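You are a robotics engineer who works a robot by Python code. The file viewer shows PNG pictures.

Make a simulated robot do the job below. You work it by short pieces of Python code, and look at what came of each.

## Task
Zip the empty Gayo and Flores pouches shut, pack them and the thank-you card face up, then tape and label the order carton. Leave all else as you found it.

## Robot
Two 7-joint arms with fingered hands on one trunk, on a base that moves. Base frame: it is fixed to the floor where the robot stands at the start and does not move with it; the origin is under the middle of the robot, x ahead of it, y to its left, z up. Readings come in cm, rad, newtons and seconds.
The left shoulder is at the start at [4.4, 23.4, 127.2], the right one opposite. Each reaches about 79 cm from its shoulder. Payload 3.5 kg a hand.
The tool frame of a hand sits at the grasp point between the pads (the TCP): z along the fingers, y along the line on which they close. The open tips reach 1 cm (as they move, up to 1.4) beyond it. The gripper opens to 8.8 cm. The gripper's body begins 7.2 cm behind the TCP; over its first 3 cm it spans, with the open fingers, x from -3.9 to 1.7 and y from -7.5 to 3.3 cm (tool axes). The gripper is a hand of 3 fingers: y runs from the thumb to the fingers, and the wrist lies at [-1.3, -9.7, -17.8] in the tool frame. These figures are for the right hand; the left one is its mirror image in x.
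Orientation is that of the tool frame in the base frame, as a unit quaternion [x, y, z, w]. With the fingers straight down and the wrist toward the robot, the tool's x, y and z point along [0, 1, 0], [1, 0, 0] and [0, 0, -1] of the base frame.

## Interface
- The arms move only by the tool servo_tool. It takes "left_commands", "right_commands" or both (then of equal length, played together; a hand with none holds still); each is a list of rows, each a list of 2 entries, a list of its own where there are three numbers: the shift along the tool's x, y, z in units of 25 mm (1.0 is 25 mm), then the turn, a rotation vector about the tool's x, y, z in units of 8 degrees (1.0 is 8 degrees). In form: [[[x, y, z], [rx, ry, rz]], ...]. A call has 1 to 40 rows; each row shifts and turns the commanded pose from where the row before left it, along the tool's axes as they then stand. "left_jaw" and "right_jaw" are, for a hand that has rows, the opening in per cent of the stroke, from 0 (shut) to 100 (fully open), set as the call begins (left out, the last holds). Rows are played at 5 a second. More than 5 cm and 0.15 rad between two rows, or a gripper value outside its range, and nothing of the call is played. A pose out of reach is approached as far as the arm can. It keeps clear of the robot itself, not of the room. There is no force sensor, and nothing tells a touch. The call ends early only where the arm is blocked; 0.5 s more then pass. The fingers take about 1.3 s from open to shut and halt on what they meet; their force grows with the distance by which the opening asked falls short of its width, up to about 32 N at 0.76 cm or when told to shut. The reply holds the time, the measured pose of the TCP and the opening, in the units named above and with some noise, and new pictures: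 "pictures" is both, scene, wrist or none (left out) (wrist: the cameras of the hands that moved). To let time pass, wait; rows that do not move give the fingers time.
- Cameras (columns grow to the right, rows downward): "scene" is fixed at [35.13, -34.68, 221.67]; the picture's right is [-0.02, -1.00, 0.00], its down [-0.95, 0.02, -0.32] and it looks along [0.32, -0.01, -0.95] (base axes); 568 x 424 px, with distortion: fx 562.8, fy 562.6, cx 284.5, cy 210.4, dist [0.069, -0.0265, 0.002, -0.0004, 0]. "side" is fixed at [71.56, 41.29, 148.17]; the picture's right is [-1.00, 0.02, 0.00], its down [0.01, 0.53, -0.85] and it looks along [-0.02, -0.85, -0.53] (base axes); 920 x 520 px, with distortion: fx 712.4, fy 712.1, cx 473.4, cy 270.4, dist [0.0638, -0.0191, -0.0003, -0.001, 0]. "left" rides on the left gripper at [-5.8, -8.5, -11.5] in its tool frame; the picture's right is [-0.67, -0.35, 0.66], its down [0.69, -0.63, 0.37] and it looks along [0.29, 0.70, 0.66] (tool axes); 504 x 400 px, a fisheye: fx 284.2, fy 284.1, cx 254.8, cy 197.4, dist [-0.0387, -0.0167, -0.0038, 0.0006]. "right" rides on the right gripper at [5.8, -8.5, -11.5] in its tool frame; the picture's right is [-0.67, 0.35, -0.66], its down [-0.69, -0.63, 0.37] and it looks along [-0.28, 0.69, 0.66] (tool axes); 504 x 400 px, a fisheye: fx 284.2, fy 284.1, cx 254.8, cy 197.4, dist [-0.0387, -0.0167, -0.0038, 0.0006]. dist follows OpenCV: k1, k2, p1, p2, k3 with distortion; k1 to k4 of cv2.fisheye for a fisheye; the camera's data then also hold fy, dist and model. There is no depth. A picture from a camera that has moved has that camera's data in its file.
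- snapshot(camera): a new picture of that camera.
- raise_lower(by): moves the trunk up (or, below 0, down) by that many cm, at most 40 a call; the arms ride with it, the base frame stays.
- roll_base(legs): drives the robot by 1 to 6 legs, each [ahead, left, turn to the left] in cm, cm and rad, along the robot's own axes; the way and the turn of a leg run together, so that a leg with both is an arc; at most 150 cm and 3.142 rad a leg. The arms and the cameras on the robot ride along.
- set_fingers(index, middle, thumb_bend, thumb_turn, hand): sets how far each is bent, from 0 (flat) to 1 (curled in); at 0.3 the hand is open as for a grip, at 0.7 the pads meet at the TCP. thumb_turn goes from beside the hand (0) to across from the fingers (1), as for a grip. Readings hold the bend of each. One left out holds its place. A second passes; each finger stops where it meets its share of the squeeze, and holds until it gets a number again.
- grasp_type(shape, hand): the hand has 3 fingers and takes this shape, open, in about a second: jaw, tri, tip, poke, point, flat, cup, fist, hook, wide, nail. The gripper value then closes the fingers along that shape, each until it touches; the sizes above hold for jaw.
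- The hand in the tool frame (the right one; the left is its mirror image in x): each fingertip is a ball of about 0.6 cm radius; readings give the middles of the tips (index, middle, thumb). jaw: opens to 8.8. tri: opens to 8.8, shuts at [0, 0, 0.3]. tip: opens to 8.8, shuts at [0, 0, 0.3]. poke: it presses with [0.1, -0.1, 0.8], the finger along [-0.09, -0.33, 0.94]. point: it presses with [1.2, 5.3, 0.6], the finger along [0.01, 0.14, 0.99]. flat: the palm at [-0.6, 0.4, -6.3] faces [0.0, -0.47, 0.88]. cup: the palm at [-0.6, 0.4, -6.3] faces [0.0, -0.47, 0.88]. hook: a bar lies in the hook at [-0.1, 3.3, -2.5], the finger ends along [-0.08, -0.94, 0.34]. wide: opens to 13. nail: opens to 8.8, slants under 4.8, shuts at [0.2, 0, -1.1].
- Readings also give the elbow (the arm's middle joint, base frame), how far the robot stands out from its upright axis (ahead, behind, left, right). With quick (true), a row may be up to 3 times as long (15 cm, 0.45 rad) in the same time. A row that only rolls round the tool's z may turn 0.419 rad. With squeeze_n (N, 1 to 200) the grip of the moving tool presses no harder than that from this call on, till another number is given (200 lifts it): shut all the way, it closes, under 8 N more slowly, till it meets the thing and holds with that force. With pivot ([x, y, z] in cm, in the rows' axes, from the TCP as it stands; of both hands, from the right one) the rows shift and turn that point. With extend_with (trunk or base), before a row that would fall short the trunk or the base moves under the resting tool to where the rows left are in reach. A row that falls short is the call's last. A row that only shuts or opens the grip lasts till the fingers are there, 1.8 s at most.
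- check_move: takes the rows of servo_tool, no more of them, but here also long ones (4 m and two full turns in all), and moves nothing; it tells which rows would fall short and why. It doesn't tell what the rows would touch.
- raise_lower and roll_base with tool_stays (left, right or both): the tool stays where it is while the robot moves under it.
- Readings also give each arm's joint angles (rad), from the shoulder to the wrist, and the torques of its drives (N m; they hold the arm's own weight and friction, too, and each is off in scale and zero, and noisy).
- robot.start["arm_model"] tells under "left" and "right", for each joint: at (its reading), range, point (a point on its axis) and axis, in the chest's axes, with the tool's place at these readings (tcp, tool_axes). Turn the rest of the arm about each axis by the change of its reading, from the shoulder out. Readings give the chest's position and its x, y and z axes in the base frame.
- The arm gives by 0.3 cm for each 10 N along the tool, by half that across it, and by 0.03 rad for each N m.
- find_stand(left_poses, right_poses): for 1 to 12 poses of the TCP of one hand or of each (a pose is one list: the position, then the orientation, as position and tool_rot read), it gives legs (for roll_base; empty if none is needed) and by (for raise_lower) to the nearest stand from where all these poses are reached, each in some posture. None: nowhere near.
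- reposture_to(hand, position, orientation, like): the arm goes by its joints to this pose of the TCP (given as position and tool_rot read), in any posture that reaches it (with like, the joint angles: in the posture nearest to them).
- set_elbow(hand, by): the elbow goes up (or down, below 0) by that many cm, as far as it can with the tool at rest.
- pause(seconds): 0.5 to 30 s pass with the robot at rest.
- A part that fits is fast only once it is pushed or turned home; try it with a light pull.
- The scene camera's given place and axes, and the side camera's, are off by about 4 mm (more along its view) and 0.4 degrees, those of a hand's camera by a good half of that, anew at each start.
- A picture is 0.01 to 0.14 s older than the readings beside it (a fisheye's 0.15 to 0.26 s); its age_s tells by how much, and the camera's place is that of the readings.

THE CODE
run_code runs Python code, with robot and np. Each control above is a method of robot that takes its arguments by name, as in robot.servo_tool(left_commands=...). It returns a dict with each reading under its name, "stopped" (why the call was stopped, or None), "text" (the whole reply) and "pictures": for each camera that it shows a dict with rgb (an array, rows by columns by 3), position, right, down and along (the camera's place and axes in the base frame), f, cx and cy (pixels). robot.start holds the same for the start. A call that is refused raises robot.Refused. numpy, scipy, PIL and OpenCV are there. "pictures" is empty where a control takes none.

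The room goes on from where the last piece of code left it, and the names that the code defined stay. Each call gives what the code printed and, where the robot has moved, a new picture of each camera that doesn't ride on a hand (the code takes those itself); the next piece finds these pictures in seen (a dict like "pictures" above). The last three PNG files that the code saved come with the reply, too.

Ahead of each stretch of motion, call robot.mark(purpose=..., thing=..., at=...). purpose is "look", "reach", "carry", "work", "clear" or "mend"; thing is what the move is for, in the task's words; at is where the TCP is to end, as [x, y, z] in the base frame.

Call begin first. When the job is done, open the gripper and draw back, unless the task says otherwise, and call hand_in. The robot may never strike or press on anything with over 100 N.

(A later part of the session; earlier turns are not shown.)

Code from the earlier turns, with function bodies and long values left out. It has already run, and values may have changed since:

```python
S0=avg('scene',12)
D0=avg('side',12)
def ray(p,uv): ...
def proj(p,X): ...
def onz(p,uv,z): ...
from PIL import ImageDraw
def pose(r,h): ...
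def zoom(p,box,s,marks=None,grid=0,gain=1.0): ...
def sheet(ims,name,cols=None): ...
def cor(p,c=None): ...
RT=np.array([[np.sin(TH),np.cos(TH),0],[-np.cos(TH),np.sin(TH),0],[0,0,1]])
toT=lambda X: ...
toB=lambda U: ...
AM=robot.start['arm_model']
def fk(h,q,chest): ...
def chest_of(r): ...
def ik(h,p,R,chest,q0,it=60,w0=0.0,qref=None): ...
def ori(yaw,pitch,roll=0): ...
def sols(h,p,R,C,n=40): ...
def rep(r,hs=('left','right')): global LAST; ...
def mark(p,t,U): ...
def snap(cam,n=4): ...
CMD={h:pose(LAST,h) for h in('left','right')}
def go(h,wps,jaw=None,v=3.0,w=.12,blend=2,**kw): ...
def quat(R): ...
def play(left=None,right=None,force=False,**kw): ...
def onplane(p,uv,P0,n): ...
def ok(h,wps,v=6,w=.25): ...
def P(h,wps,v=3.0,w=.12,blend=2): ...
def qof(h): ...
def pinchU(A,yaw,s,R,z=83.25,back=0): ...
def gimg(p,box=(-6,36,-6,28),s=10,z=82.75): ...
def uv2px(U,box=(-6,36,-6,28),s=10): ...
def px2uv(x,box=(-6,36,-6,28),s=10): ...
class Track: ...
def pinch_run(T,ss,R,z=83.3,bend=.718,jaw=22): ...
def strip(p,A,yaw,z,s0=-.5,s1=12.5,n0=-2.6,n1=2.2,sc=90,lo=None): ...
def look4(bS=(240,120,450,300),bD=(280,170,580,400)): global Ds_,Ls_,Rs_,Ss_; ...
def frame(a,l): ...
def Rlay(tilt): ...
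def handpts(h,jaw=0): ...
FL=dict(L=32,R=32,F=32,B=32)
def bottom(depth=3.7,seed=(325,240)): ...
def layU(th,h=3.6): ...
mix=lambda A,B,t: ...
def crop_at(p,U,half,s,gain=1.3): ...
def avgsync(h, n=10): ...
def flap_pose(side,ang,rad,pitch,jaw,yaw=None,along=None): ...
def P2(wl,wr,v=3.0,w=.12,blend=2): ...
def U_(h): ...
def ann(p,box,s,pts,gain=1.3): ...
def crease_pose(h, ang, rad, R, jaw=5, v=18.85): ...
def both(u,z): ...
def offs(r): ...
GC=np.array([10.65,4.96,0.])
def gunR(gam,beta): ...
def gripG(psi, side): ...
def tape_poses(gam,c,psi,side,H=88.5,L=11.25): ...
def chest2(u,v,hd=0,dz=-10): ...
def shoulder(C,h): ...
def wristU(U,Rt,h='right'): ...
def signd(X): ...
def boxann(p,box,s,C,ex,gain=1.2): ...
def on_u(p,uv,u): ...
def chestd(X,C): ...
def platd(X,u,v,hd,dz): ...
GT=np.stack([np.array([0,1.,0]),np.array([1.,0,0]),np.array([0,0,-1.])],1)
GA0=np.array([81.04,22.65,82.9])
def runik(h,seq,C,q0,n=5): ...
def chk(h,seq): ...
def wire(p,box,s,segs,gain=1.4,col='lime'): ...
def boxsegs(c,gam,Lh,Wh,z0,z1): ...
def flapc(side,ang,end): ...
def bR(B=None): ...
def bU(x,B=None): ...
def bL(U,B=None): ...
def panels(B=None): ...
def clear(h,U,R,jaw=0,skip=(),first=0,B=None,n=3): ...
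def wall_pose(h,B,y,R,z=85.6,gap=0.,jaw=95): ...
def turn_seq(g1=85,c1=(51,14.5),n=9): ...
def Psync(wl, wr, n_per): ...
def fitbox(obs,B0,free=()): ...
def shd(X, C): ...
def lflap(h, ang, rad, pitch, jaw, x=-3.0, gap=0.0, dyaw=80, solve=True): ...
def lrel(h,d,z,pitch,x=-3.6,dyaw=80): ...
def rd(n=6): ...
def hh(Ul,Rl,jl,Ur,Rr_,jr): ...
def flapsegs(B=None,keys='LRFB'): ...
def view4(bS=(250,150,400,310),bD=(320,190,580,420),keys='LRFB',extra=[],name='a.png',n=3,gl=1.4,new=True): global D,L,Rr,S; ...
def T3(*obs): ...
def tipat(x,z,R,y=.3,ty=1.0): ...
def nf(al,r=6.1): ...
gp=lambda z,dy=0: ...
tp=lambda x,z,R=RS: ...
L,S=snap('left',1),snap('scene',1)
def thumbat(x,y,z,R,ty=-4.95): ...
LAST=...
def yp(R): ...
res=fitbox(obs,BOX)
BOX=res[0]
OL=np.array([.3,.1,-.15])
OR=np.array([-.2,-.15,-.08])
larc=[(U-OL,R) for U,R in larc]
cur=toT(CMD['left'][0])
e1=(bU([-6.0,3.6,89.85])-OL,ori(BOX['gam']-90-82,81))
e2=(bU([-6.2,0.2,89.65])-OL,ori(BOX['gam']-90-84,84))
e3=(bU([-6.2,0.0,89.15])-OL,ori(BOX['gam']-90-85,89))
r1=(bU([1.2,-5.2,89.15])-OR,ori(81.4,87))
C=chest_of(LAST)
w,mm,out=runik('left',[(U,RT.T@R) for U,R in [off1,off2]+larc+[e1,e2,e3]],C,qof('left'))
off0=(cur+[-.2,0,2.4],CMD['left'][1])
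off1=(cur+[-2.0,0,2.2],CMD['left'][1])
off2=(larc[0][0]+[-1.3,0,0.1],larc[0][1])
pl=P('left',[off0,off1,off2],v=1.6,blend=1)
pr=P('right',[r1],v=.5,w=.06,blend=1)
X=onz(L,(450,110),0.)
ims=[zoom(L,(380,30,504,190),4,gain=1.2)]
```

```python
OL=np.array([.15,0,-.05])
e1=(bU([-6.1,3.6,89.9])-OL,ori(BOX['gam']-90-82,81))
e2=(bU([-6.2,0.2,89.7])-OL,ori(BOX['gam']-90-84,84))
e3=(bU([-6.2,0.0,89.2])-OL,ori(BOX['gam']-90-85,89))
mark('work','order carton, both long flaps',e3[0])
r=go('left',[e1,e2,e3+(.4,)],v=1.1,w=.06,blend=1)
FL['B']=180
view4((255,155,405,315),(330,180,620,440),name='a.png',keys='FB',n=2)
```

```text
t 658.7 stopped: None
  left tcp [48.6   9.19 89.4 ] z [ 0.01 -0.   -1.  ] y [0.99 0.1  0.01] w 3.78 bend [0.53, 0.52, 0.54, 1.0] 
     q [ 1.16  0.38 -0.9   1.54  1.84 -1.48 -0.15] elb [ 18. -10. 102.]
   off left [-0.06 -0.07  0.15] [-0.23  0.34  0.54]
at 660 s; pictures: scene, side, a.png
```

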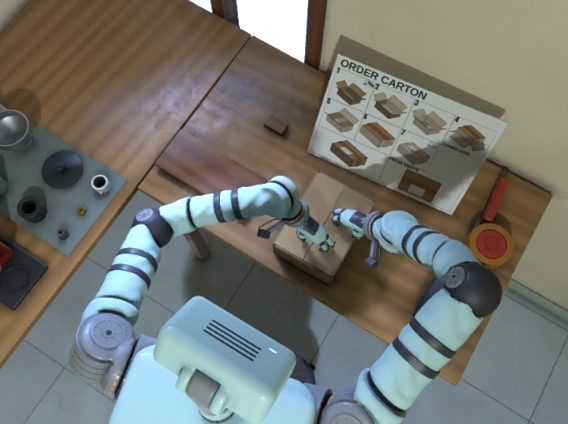

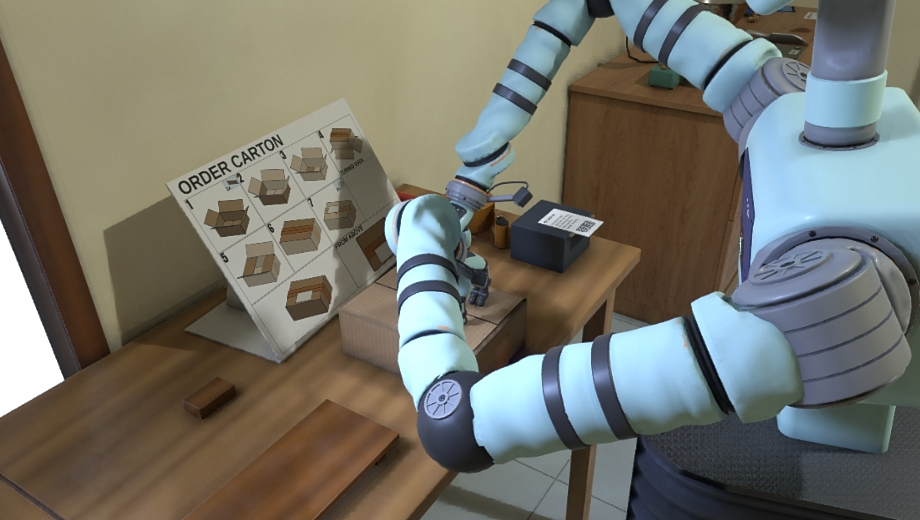

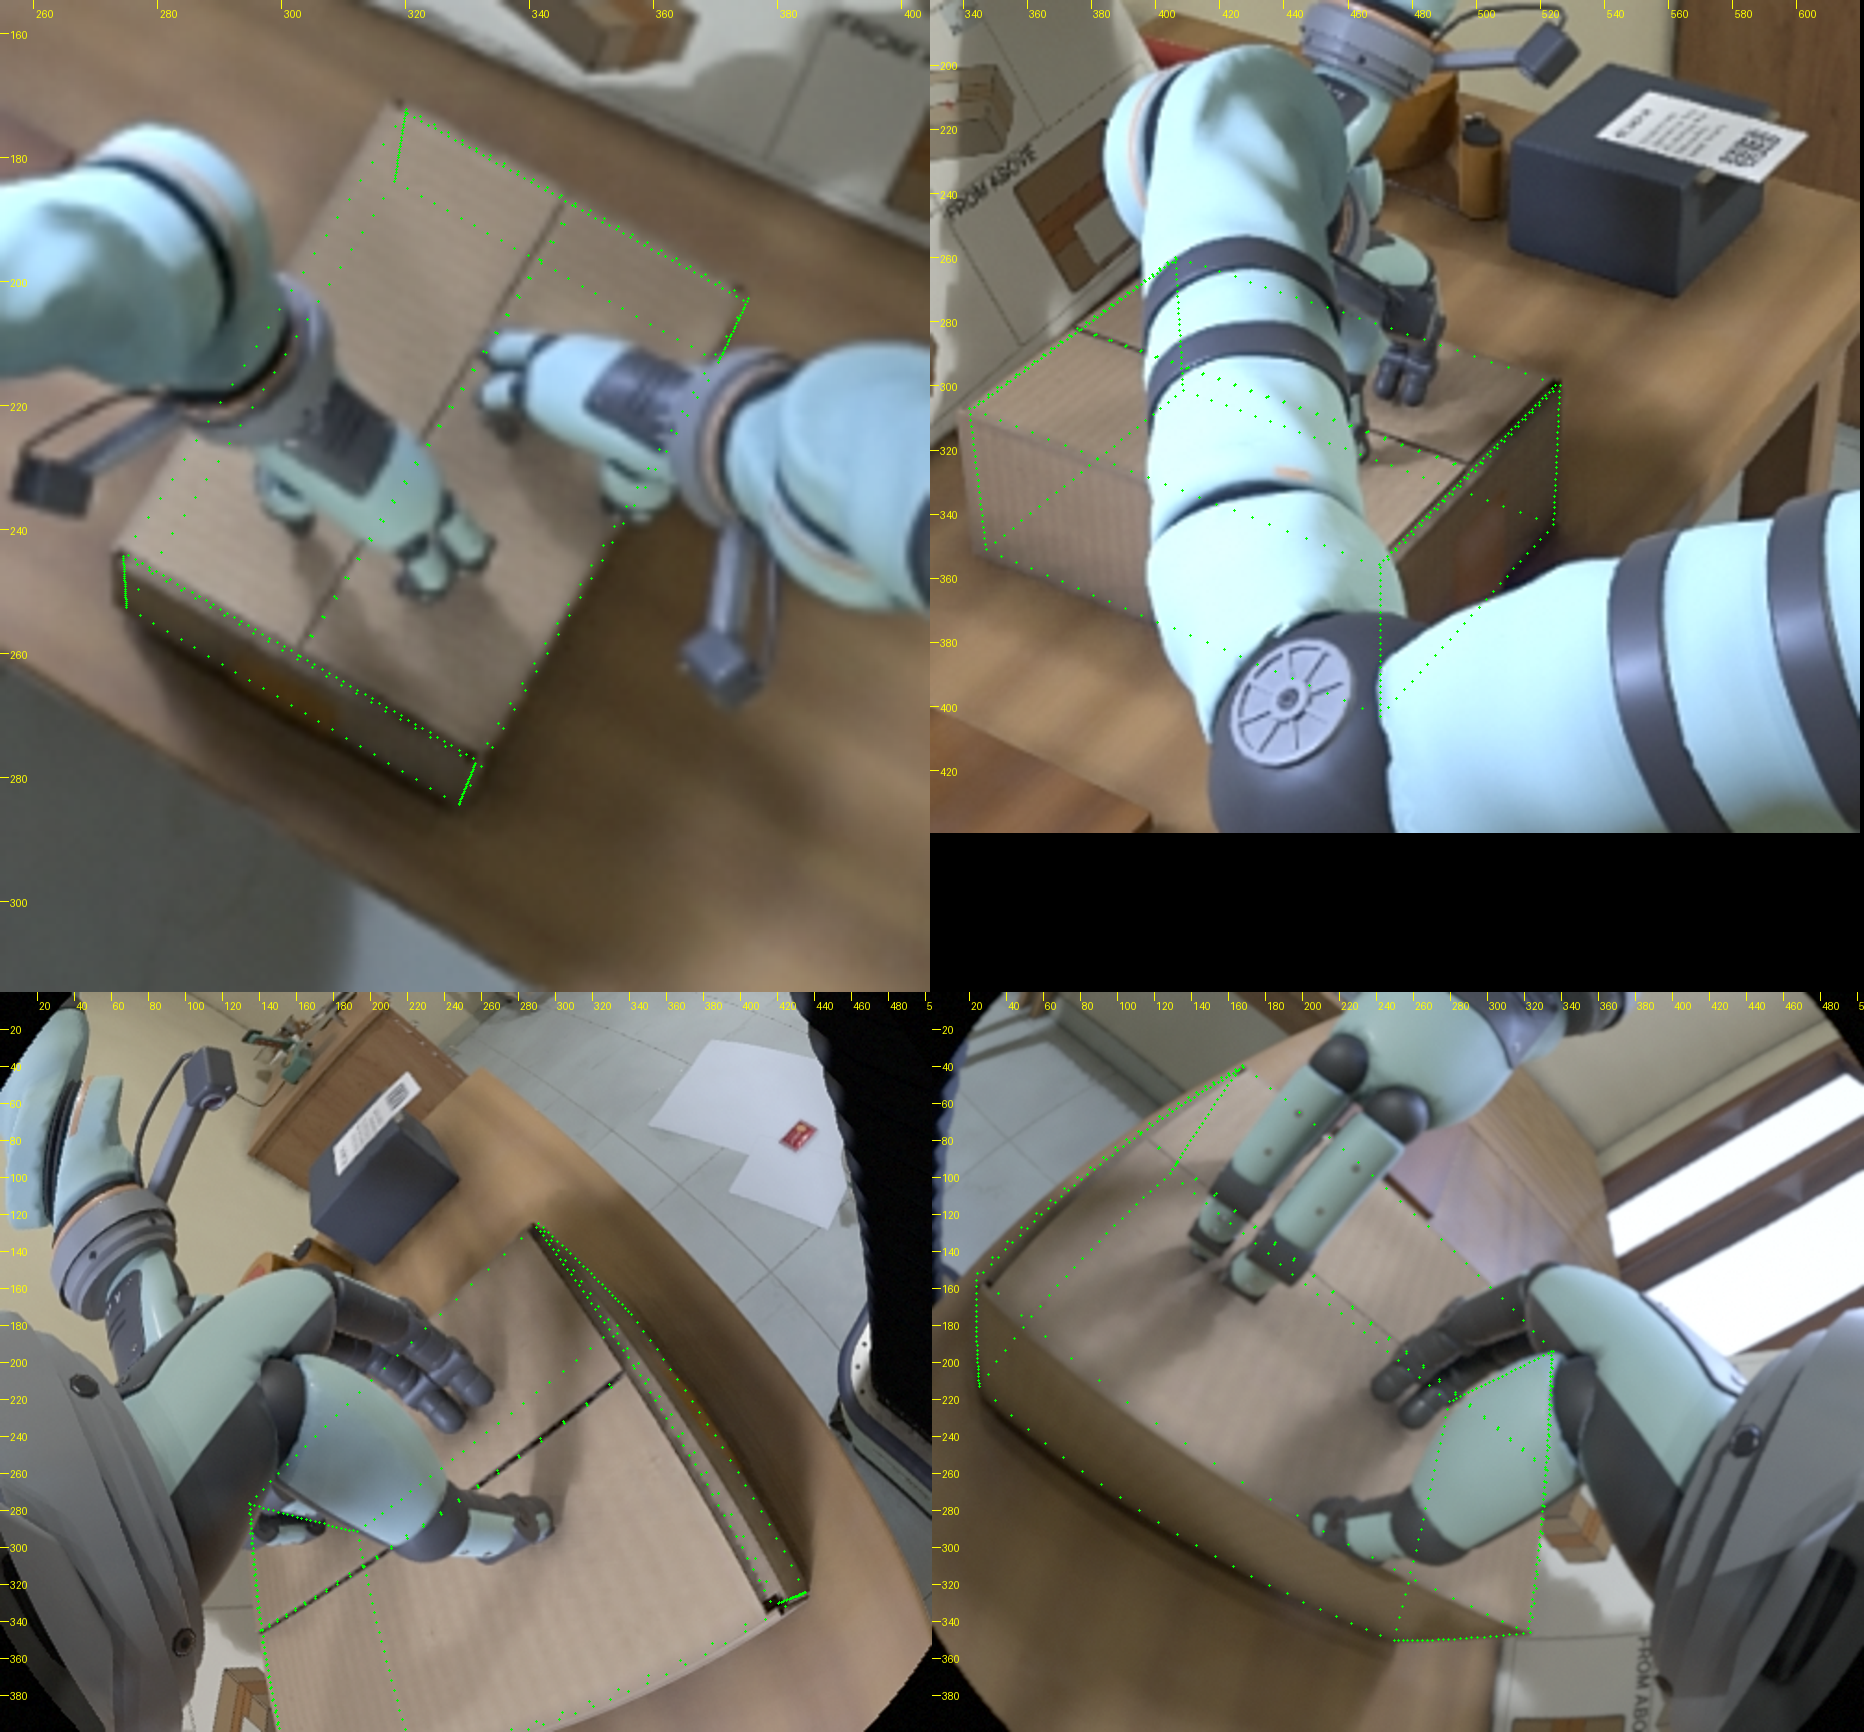

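```python
S,D=snap('scene',6),snap('side',6)
sheet([zoom(S,(440,160,540,290),7.5,grid=10,gain=1.3),zoom(D0,(380,165,530,260),7,grid=10,gain=1.5)],'a.png',2)
sheet([zoom(D,(380,165,530,260),6,grid=10,gain=1.5),zoom(S0,(440,160,540,290),6.5,grid=10,gain=1.3)],'b.png',2)
print(np.round(AM['right']['range'],2))
```

```text
[[-1.15  2.97]
 [-0.4   2.57]
 [-2.57  2.57]
 [ 0.03  2.51]
 [-2.86  2.86]
 [-2.86  2.86]
 [-3.    3.  ]]
at 664 s; pictures: a.png, b.png
```

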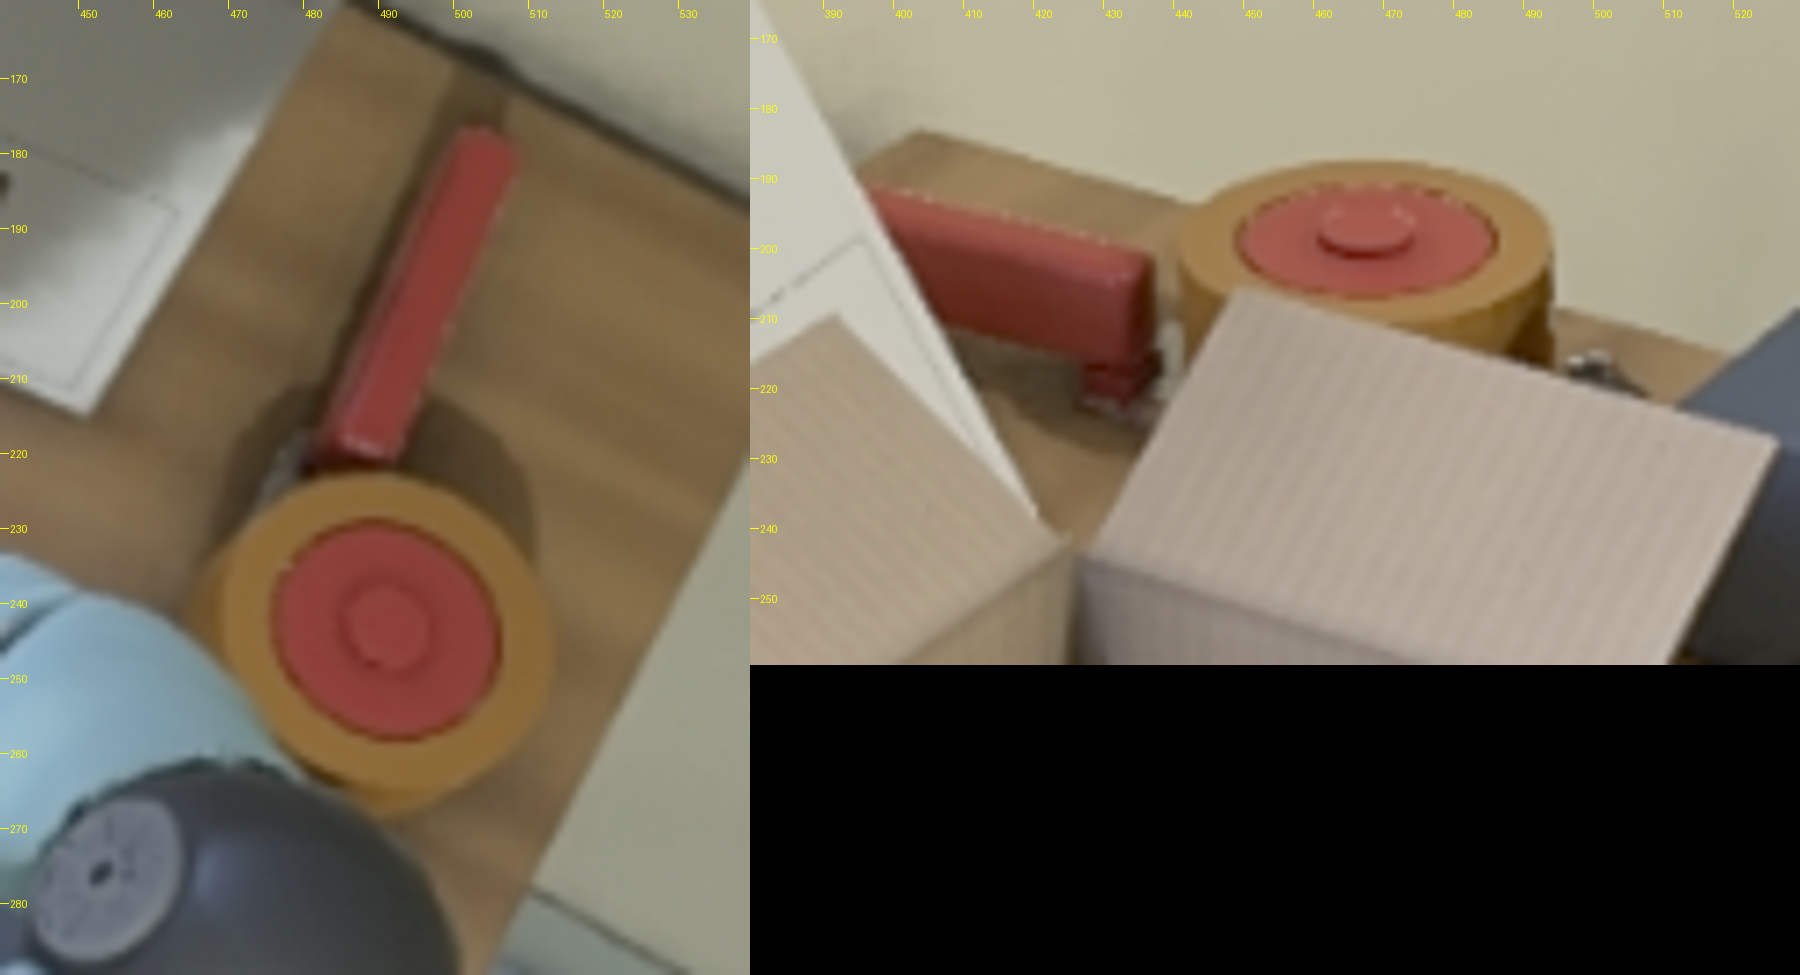

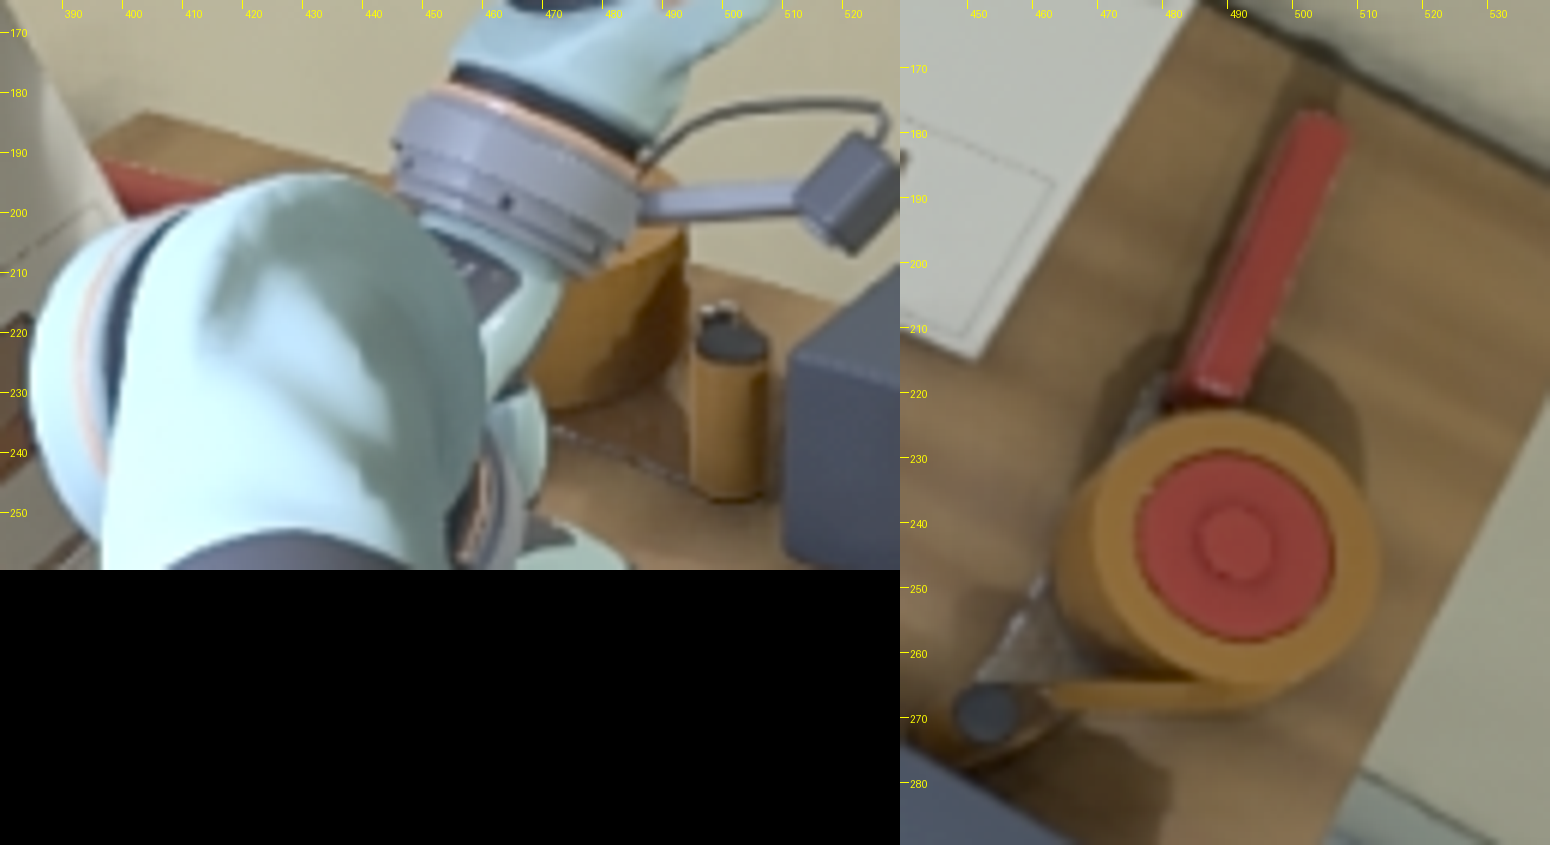

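```python
C=chest_of(LAST); print('chest',toT(C[0]),'sh',shoulder(C,'right'),'q',qof('right'))
DEP=.6
def pickpose(psi,dz=0): return GA0+GT@(GC+[0,0,DEP])+[0,0,dz],GT@gripG(psi,-1)
for psi in (10,20,30,40):
    U,Rt=pickpose(psi); print('psi',psi,'wrist d',np.linalg.norm(wristU(U,Rt)-shoulder(C,'right')).round(1))
    for m,q,e in sols('right',toB(U),RT@Rt,C,14): print('   pick',round(m,2),q.round(2),e.round(0))
    tp_=tape_poses(BOX['gam'],BOX['c'],psi,-1)
    for i in (0,6):
        for m,q,e in sols('right',toB(tp_[i][0]),RT@tp_[i][1],C,14): print('   work',i,round(m,2),q.round(2),e.round(0))
```

```text
chest [ 53.09 -33.72 115.29] sh [ 74.57 -23.4  116.76] q [ 2.1   0.94 -2.5   1.83 -2.41 -0.26 -1.97]
psi 10 wrist d 56.3
   pick 0.63 [ 1.47  1.01 -1.93  0.99 -2.18  1.47 -1.45] [ 84.   7. 115.]
   pick 0.56 [ 1.05  0.16  0.98  0.98 -0.6  -1.68  1.6 ] [69.  3. 98.]
   pick 0.47 [ 0.9   0.32  0.52  0.97  1.82  1.94 -2.53] [75.  2. 97.]
   work 0 1.11 [ 1.05  0.82 -1.23  1.15  0.95  0.54  1.58] [ 83.   5. 104.]
   work 0 1.1 [ 1.17  0.84 -1.47  1.15 -1.64 -0.67 -1.33] [ 82.   6. 106.]
   work 0 0.58 [ 0.7   0.18  0.18  1.13  1.81 -0.8   0.27] [72. -4. 91.]
   work 6 0.48 [-0.15  0.34 -0.42  2.04 -0.69  0.76  1.25] [ 85. -27.  87.]
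   work 6 0.45 [ 0.25  0.84 -0.99  2.06 -2.18 -0.87 -2.53] [ 93. -12.  93.]
   work 6 0.45 [ 0.45  0.92 -1.23  2.06  0.68  1.05 -0.08] [93. -7. 96.]
   work 6 0.35 [-0.26 -0.05 -0.16  2.03  2.41 -1.11 -0.96] [ 76. -33.  86.]
psi 20 wrist d 54.8
   pick 0.6 [ 1.    1.03 -0.97  1.1   1.3  -1.8   2.4 ] [ 89.   3. 107.]
   pick 0.55 [ 0.96  0.15  0.88  1.1  -0.45 -1.66  1.41] [70.  1. 96.]
   pick 0.4 [ 0.79  0.43  0.3   1.09  2.1   1.96 -2.6 ] [78.  0. 96.]
   work 0 1.02 [ 1.12  0.79 -1.41  1.05 -1.72 -0.79 -1.37] [ 81.   5. 105.]
   work 0 1.02 [ 1.08  0.78 -1.31  1.05  0.93  0.75  1.41] [ 82.   5. 104.]
   work 0 0.97 [ 0.8   0.59 -0.61  1.04 -0.08  0.51  2.03] [80.  1. 97.]
   work 0 0.47 [ 0.75  0.07  0.39  1.04  1.88 -0.97 -0.03] [69. -4. 92.]
   work 6 0.53 [-0.09  0.38 -0.44  1.99 -0.64  0.87  1.04] [ 86. -25.  87.]
   work 6 0.51 [ 0.24  0.8  -0.92  2.    0.28  0.91  0.21] [ 92. -13.  93.]
   work 6 0.34 [-0.21 -0.06 -0.12  1.98  2.49 -1.26 -1.06] [ 75. -31.  86.]
   work 6 0.33 [ 0.51  0.93 -1.26  2.01 -1.97 -1.13 -2.67] [92. -6. 97.]
psi 30 wrist d 53.5
   pick 0.71 [ 1.11  1.14 -1.27  1.2   1.34 -1.55  2.29] [ 90.   3. 111.]
   pick 0.58 [ 0.86  0.18  0.75  1.19 -0.24 -1.67  1.27] [72. -0. 95.]
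   pick 0.52 [ 1.53  1.11 -2.05  1.2  -2.21  1.19 -1.46] [ 87.   6. 117.]
   pick 0.34 [ 0.71  0.49  0.21  1.18  2.28  1.9  -2.66] [81. -1. 95.]
   pick 0.26 [ 1.64  0.14  2.29  1.19  1.    0.62 -2.74] [ 63.   6. 112.]
   work 0 0.9 [ 1.16  0.73 -1.53  0.93 -1.62 -1.02 -1.38] [ 79.   6. 105.]
   work 0 0.89 [ 1.02  0.7  -1.18  0.93  0.67  0.86  1.36] [ 80.   4. 102.]
   work 0 0.4 [ 0.84  0.    0.63  0.92  1.92 -1.18 -0.27] [67. -3. 93.]
   work 6 0.57 [-0.05  0.37 -0.41  1.94 -0.75  1.01  0.93] [ 85. -23.  86.]
   work 6 0.55 [ 0.6   0.94 -1.34  1.97  0.47  1.22 -0.25] [91. -4. 98.]
   work 6 0.41 [ 0.4   0.88 -1.09  1.96 -2.26 -1.07 -2.59] [92. -8. 95.]
   work 6 0.31 [-0.15 -0.06 -0.09  1.93  2.55 -1.39 -1.15] [ 75. -30.  85.]
psi 40 wrist d 52.4
   pick 1.09 [ 0.7   0.92 -0.42  1.26  0.93 -1.74  1.91] [ 90.  -1. 101.]
   pick 0.66 [ 0.76  0.26  0.6   1.26 -0.   -1.68  1.17] [75. -1. 93.]
   pick 0.51 [ 1.44  1.2  -1.89  1.27 -2.35  1.15 -1.56] [ 89.   5. 117.]
   pick 0.28 [ 0.65  0.55  0.15  1.25  2.47  1.82 -2.73] [83. -2. 95.]
   work 0 0.73 [ 1.13  0.65 -1.47  0.77 -1.7  -1.17 -1.36] [ 78.   5. 103.]
   work 0 0.73 [ 0.94  0.56 -0.86  0.76  0.2   0.97  1.4 ] [78.  3. 99.]
   work 0 0.72 [ 0.82  0.33 -0.14  0.75 -0.75  0.98  1.77] [74.  0. 95.]
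   work 0 0.38 [ 0.95 -0.02  0.9   0.76  1.91 -1.4  -0.48] [66. -1. 95.]
   work 6 0.59 [ 0.43  0.88 -1.07  1.92  0.17  1.11 -0.06] [92. -8. 95.]
   work 6 0.37 [ 0.47  0.89 -1.12  1.93 -2.32 -1.14 -2.63] [92. -7. 96.]
   work 6 0.26 [-0.1  -0.04 -0.07  1.9   2.61 -1.51 -1.23] [ 75. -28.  85.]
at 664 s; pictures: none, as the robot has not moved
```

```python
PSI=35; DEP=-.6
U0=toT(CMD['right'][0]); lift=(U0+[3.5,0,8.5],ori(78,84))
w_,mm,out=runik('right',[(lift[0],RT.T@lift[1])],C,qof('right')); q0=out[-1][0]; print(q0.round(2))
Uh,Rh=pickpose(PSI,9.5); qh,e,_=ik('right',toB(Uh),RT@Rh,C,[1.5,1.15,-1.95,1.2,-2.3,1.17,-1.5],w0=.1); print(Uh,qh.round(2),e)
Up,Rp=pickpose(PSI); qp,e,_=ik('right',toB(Up),RT@Rp,C,qh,w0=.1); print(Up,qp.round(2),e)
for t in np.linspace(0,1,11):
    p,R,Pj,A_=fk('right',q0+(qh-q0)*t,C); U=toT(p)
    print(round(t,1),U.round(1),'z',(RT.T@R[:,2]).round(2),'cam',(U+RT.T@R@[6.3,-9.6,-12.6]).round(0),'elb',toT(Pj[3]).round(0),clear('right',U,R,45,n=2),hh(toT(CMD['left'][0]),CMD['left'][1],45,U,R,45)[0])
print(ok('right',[lift]))
```

```text
[ 2.33  1.15 -2.54  1.94 -2.73 -0.34 -1.59]
[86.  33.3 93. ] [ 1.68  1.32 -1.91  1.39 -2.31  1.4  -1.72] 6.815222189264408e-06
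[86.  33.3 83.5] [ 1.48  1.19 -1.91  1.26 -2.33  1.22 -1.55] 0.001584301364196429
0.0 [55.6 16.7 99.4] z [-0.14  0.04 -0.99] cam [ 66.   8. 110.] elb [ 84.   1. 134.] {'wF': (9.9, 2), 'fF': (9.9, 2)} 4.9
0.1 [55.7 21.2 99.5] z [-0.17  0.11 -0.98] cam [ 64.  10. 110.] elb [ 85.   2. 133.] {'wF': (9.93, 2), 'fF': (9.93, 2)} 9.5
0.2 [56.9 25.5 99.6] z [-0.17  0.17 -0.97] cam [ 63.  13. 109.] elb [ 85.   2. 132.] {'wF': (10.08, 2), 'fF': (10.08, 2)} 13.5
0.3 [59.1 29.4 99.6] z [-0.16  0.21 -0.96] cam [ 62.  16. 109.] elb [ 86.   3. 130.] {'wF': (10.54, 2), 'fF': (10.54, 2)} 14.0
0.4 [62.1 32.7 99.3] z [-0.13  0.24 -0.96] cam [ 62.  19. 109.] elb [ 86.   3. 129.] {'sign': (9.37, 1), 'wF': (12.04, 2)} 14.9
0.5 [65.8 35.2 98.7] z [-0.09  0.25 -0.96] cam [ 63.  21. 108.] elb [ 87.   3. 128.] {'sign': (7.28, 1), 'wF': (14.36, 2)} 16.4
0.6 [70.  36.7 97.9] z [-0.05  0.24 -0.97] cam [ 64.  24. 108.] elb [ 88.   3. 127.] {'sign': (5.93, 0), 'table': (16.32, 2)} 18.6
0.7 [74.3 37.3 96.8] z [-0.02  0.2  -0.98] cam [ 66.  27. 108.] elb [ 88.   3. 126.] {'sign': (5.23, 0), 'table': (15.37, 2)} 21.2
0.8 [78.6 36.8 95.6] z [ 0.01  0.15 -0.99] cam [ 68.  29. 107.] elb [ 89.   3. 124.] {'sign': (6.9, 0), 'table': (14.29, 2)} 24.0
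0.9 [82.6 35.4 94.3] z [ 0.02  0.08 -1.  ] cam [ 71.  31. 106.] elb [ 90.   3. 123.] {'sign': (10.67, 0), 'table': (13.15, 2)} 27.0
1.0 [86.  33.3 93. ] z [-0. -0. -1.] cam [ 75.  33. 106.] elb [ 90.   3. 122.] {'table': (12.05, 0), 'disp': (12.84, 9)} 28.8
(True, [2], 'every row is in reach')
at 666 s; pictures: scene, side
```

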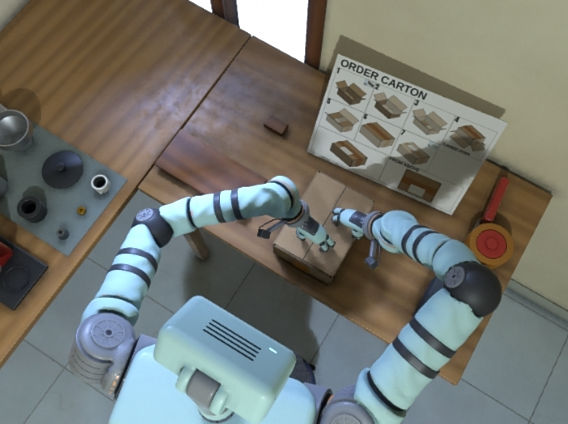

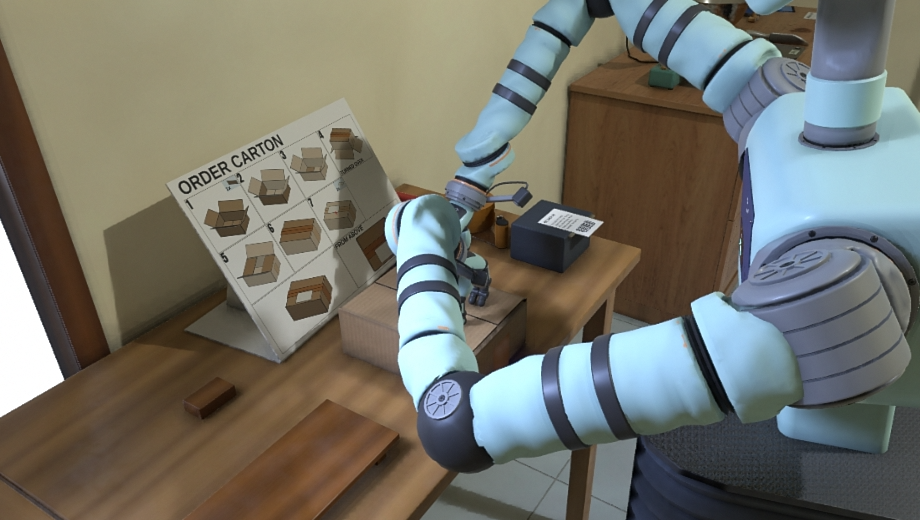

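```python
lift=(U0+[8,-1.5,7.5],ori(68,74))
w_,mm,out=runik('right',[(lift[0],RT.T@lift[1])],C,qof('right')); q0=out[-1][0]
def jclear(q0,q1,jaw=45):
    o=[]
    for t in np.linspace(0,1,15):
        p,R,Pj,A_=fk('right',q0+(q1-q0)*t,C); o.append(list(clear('right',toT(p),R,jaw,n=1).items())[0])
    return min(o,key=lambda x:x[1][0])
print(q0.round(2),jclear(q0,qh))
mark('reach','tape gun',Up)
r=go('right',[(U0+[1,0,3],ori(80,85)),lift],v=3,w=.12)
m=jclear(qof('right'),qh); print(m)
assert m[1][0]>4
r=robot.reposture_to(hand='right',position=[float(x) for x in toB(Uh)],orientation=quat(RT@Rh),like=[float(x) for x in qh]); rep(r); CMD['right']=(toB(Uh),RT@Rh)
r=robot.grasp_type(shape='wide',hand='right'); rep(r,('right',)); print(r['right_fingertips'])
S,D,Rr=snap('scene',3),snap('side',3),snap('right',3)
sheet([zoom(Rr,(0,0,504,400),2.2,grid=20,gain=1.3),zoom(D,(380,110,560,270),4,grid=10,gain=1.3)],'a.png',2)
```

```text
[ 2.21  1.49 -2.53  2.12 -2.41 -0.15 -2.16] ('sign', (7.95, 0))
t 667.8 stopped: None
  right tcp [61.92 15.13 96.69] z [-0.25  0.1  -0.96] y [-0.89  0.35  0.27] w 3.88 bend [0.52, 0.52, 0.51, 1.0] 
     q [ 2.22  1.49 -2.52  2.14 -2.46 -0.13 -2.12] elb [ 93.  -2. 130.]
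   off right [-0.23 -0.21 -0.04] [-0.11 -0.19  0.42]
('sign', (7.93, 0))
t 669.9 stopped: None
  left tcp [48.71  9.26 89.58] z [ 0.01 -0.   -1.  ] y [0.99 0.1  0.01] w 3.99 bend [0.53, 0.51, 0.54, 1.0] 
     q [ 1.16  0.38 -0.9   1.55  1.83 -1.48 -0.15] elb [ 18. -10. 102.]
  right tcp [85.84 33.22 93.01] z [-0. -0. -1.] y [ 0.82  0.58 -0.01] w 3.88 bend [0.52, 0.52, 0.51, 1.0] 
     q [ 1.69  1.33 -1.92  1.41 -2.31  1.41 -1.72] elb [ 91.   3. 123.]
t 670.8 stopped: None
  right tcp [85.84 33.28 93.05] z [-0. -0. -1.] y [ 0.82  0.58 -0.  ] w 12.84 bend [0.14, 0.17, 0.0, 1.0] 
     q [ 1.7   1.33 -1.92  1.41 -2.32  1.41 -1.72] elb [ 91.   3. 123.]
[[0.46, 6.9, -1.23], [-0.94, 6.71, -0.89], [-0.05, -7.02, -1.15]]
at 671 s; pictures: scene, side, a.png
```

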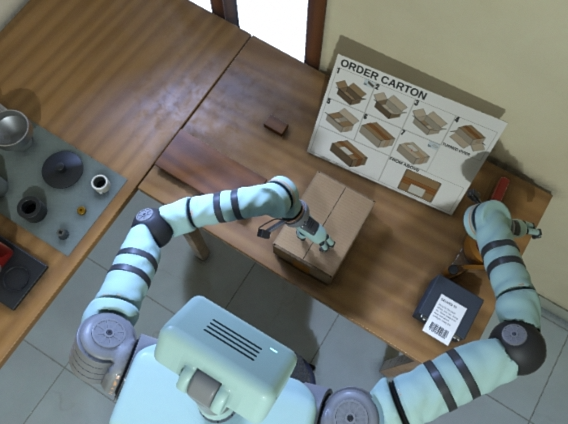

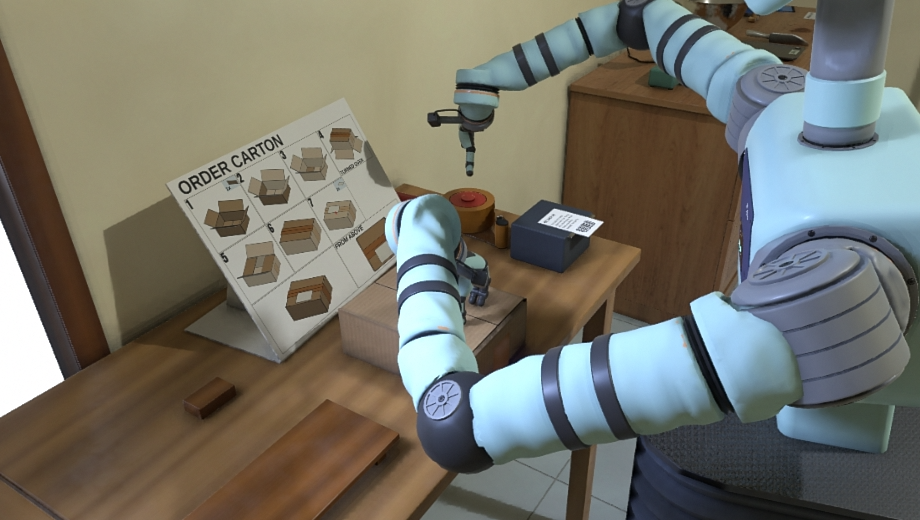

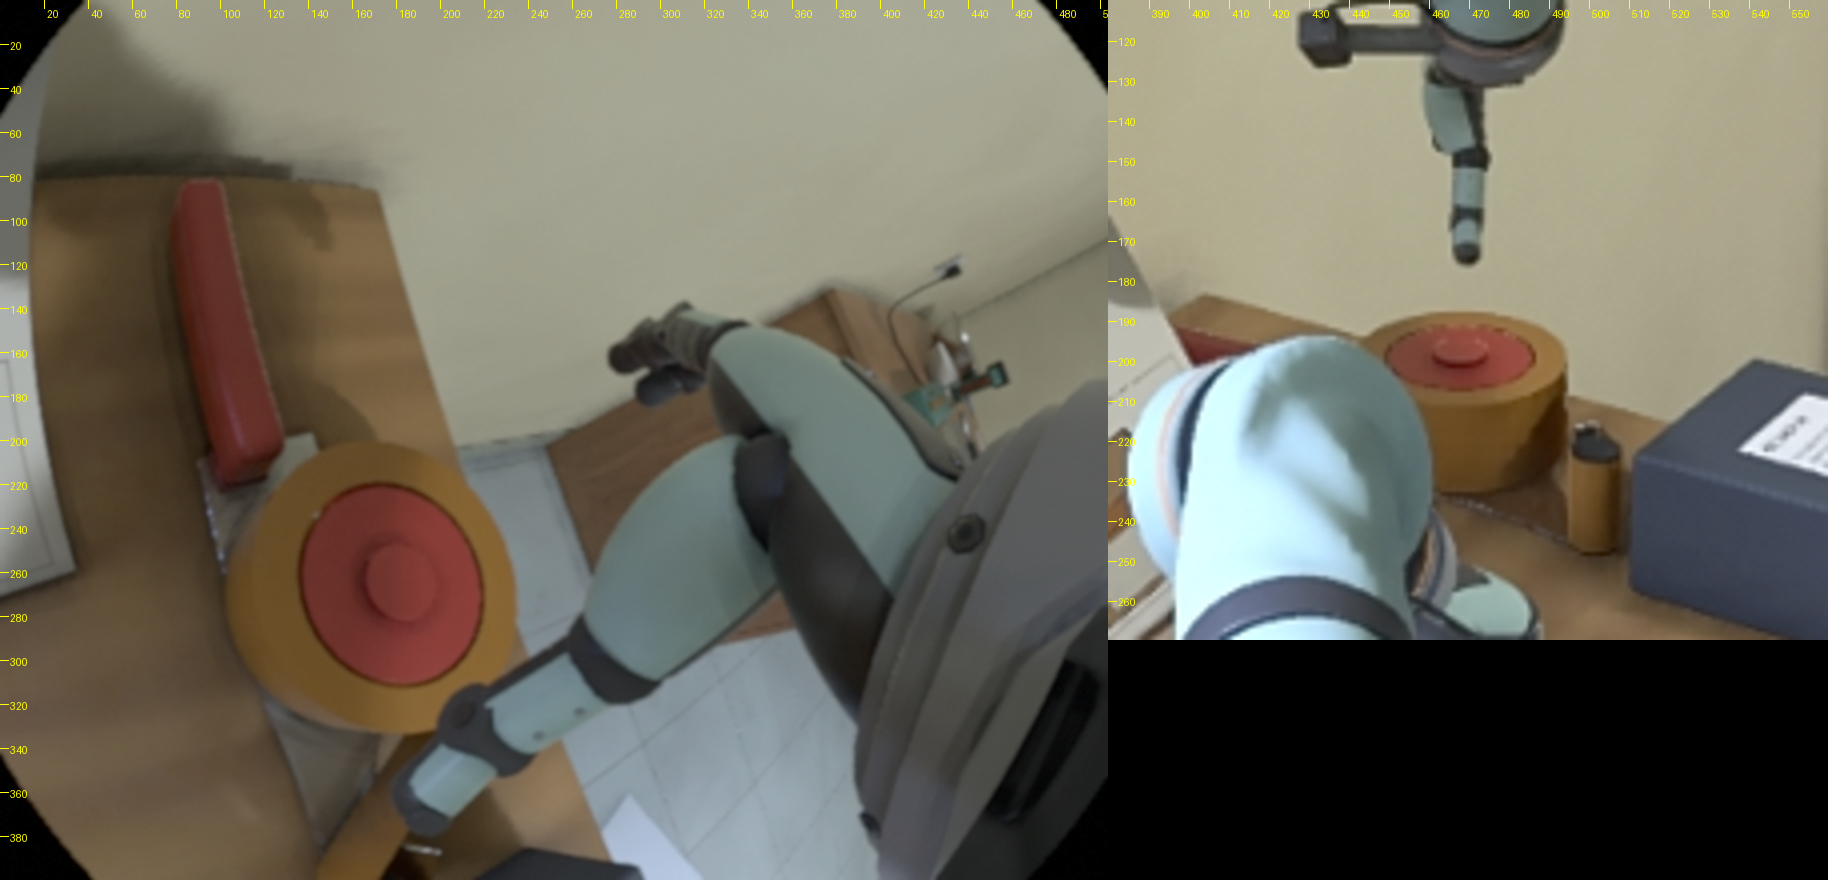

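```python
RH_,DH_,SH_=Rr,D,S
def circ(p,c,r,z,n=72): return np.array([proj(cor(p),toB([c[0]+r*np.cos(t),c[1]+r*np.sin(t),z])) for t in np.linspace(0,2*np.pi,n,endpoint=False)])
# hub edge points
hubR=[(171,219.3),(136,258),(181,311.5),(219.3,270),(143,233),(205,236),(150,295),(208,301)]
hubD=[(448.7,198.5),(486.3,198.7),(467,190.8),(467.5,206.8)]
hubS=[(475.7,242),(506.3,245),(489,228.8),(492,258.2)]
rimR=[(173,200.5),(234,268),(205,210.5),(224,235),(145,209)]
rimD=[(440,198.5),(494,199),(467,187.6),(467.5,210.8)]
rimS=[(469,242),(513.3,246),(489,222.6),(493,264.5)]
def f(x):
    o=[]
    for p,hp,rp in((Rr,hubR,rimR),(D0,hubD,rimD),(S0,hubS,rimS)):
        for pts,rad in((hp,x[3]),(rp,x[4])):
            cc=circ(p,x[:2],rad,x[2],360)
            o+=[np.linalg.norm(cc-q_,axis=1).min() for q_ in pts]
    return np.array(o)
from scipy.optimize import minimize
s=minimize(lambda x:(f(x)**2).sum(),[86,33.3,85.9,3.7,5.35],method='Nelder-Mead',options=dict(maxfev=500,xatol=.01,fatol=.01,initial_simplex=np.array([86,33.3,85.9,3.7,5.35])+np.vstack([np.zeros(5),.3*np.eye(5)]))); print(s.x.round(2),f(s.x).round(1))
x=s.x
p,R=pose(LAST,'right')
def ontool(uv,xx=0.):
    c=cor(Rr); o=np.array(c['position']); d=ray(c,uv); d=np.array(d).ravel()[-3:]
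    ol=(o-p)@R; dl=d@R; t=(xx-ol[0])/dl[0]; return (ol+t*dl).round(2)
for nm,uv in dict(tip=(192,365),ip=(217,331),mp=(275,303),base=(345,235)).items(): print(nm,ontool(uv))
sheet([zoom(Rr,(60,170,300,400),4,marks=np.vstack([circ(Rr,x[:2],x[3],x[2],40),circ(Rr,x[:2],x[4],x[2],40),circ(Rr,x[:2],x[4],x[2]-4.8,40)]),grid=20,gain=1.3),zoom(D,(430,175,520,260),10,marks=np.vstack([circ(D,x[:2],x[4],x[2],40),circ(D,x[:2],x[4],x[2]-4.8,40),circ(D,GA0[:2],1.15,x[2],12),circ(D,GA0[:2],1.15,x[2]-4.8,12)]),grid=10,gain=1.3)],'b.png',2)
```

```text
[86.28 33.82 84.93  3.7   5.31] [0.1 0.4 0.2 0.8 1.7 1.4 0.7 0.5 0.5 0.9 2.5 0.2 2.5 0.5 1.7 0.8 1.  0.1 1.4 0.6 0.8 1.  0.7 0.3 1.  1.2 0.3 0.2 1. ]
tip [ 0.   -6.95 -0.48]
ip [ 0.   -5.12 -1.08]
mp [ 0.   -3.95 -4.02]
base [ 0.   -1.47 -6.55]
at 671 s; pictures: b.png
```

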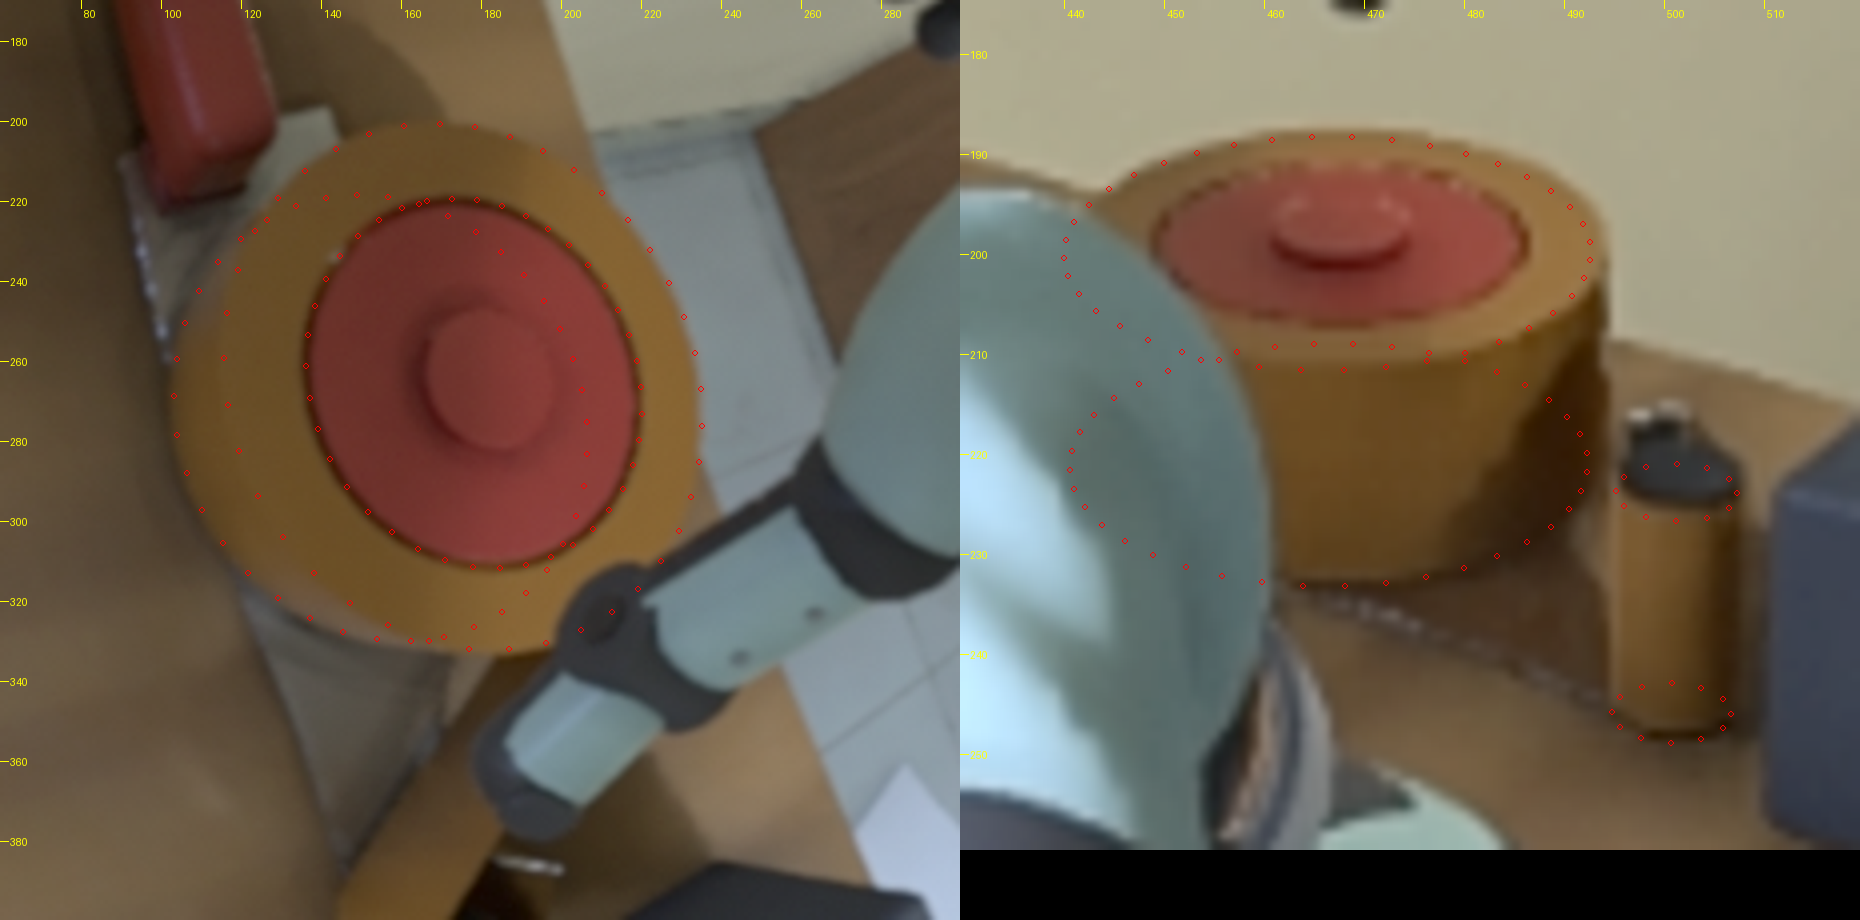

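```python
RC=np.array([86.28,33.8]); RTOP=85.05
Rpk=ori(-55,96); yh=np.array([np.sin(np.radians(55)),np.cos(np.radians(55)),0]); xh=np.array([-yh[1],yh[0],0])
ORp=np.array([-.16,-.05,.03])
Upk=np.r_[RC,RTOP-1.8]-.85*yh+.1*xh-ORp
print(Upk, ok('right',[(Upk+[0,0,4],Rpk),(Upk,Rpk)]))
mark('reach','tape gun',Upk)
r=go('right',[(Upk+[0,0,4]+.15*yh,Rpk),(Upk+.1*yh,Rpk,1.2)],v=2.2,w=.06,blend=1)
print(r['right_fingertips'])
S,D,Rr=snap('scene',2),snap('side',3),snap('right',3)
sheet([zoom(Rr,(0,0,504,400),2.2,grid=20,gain=1.3),zoom(D,(420,150,520,260),7,grid=10,gain=1.3)],'a.png',2)
```

```text
[85.69 33.44 83.22] (True, [1, 2], 'every row is in reach')
t 673.2 stopped: None
  right tcp [85.7  33.47 83.25] z [-0.09 -0.06 -0.99] y [ 0.81  0.57 -0.11] w 12.98 bend [0.13, 0.15, 0.0, 1.0] 
     q [ 1.46  1.2  -1.85  1.21 -2.19  1.2  -1.68] elb [ 89.   5. 117.]
   off right [-0.06 -0.04  0.03] [-0.18  0.25  0.21]
[[0.54, 7.02, -1.16], [-0.95, 7.13, -1.26], [-0.06, -7.04, -1.3]]
at 674 s; pictures: scene, side, a.png
```

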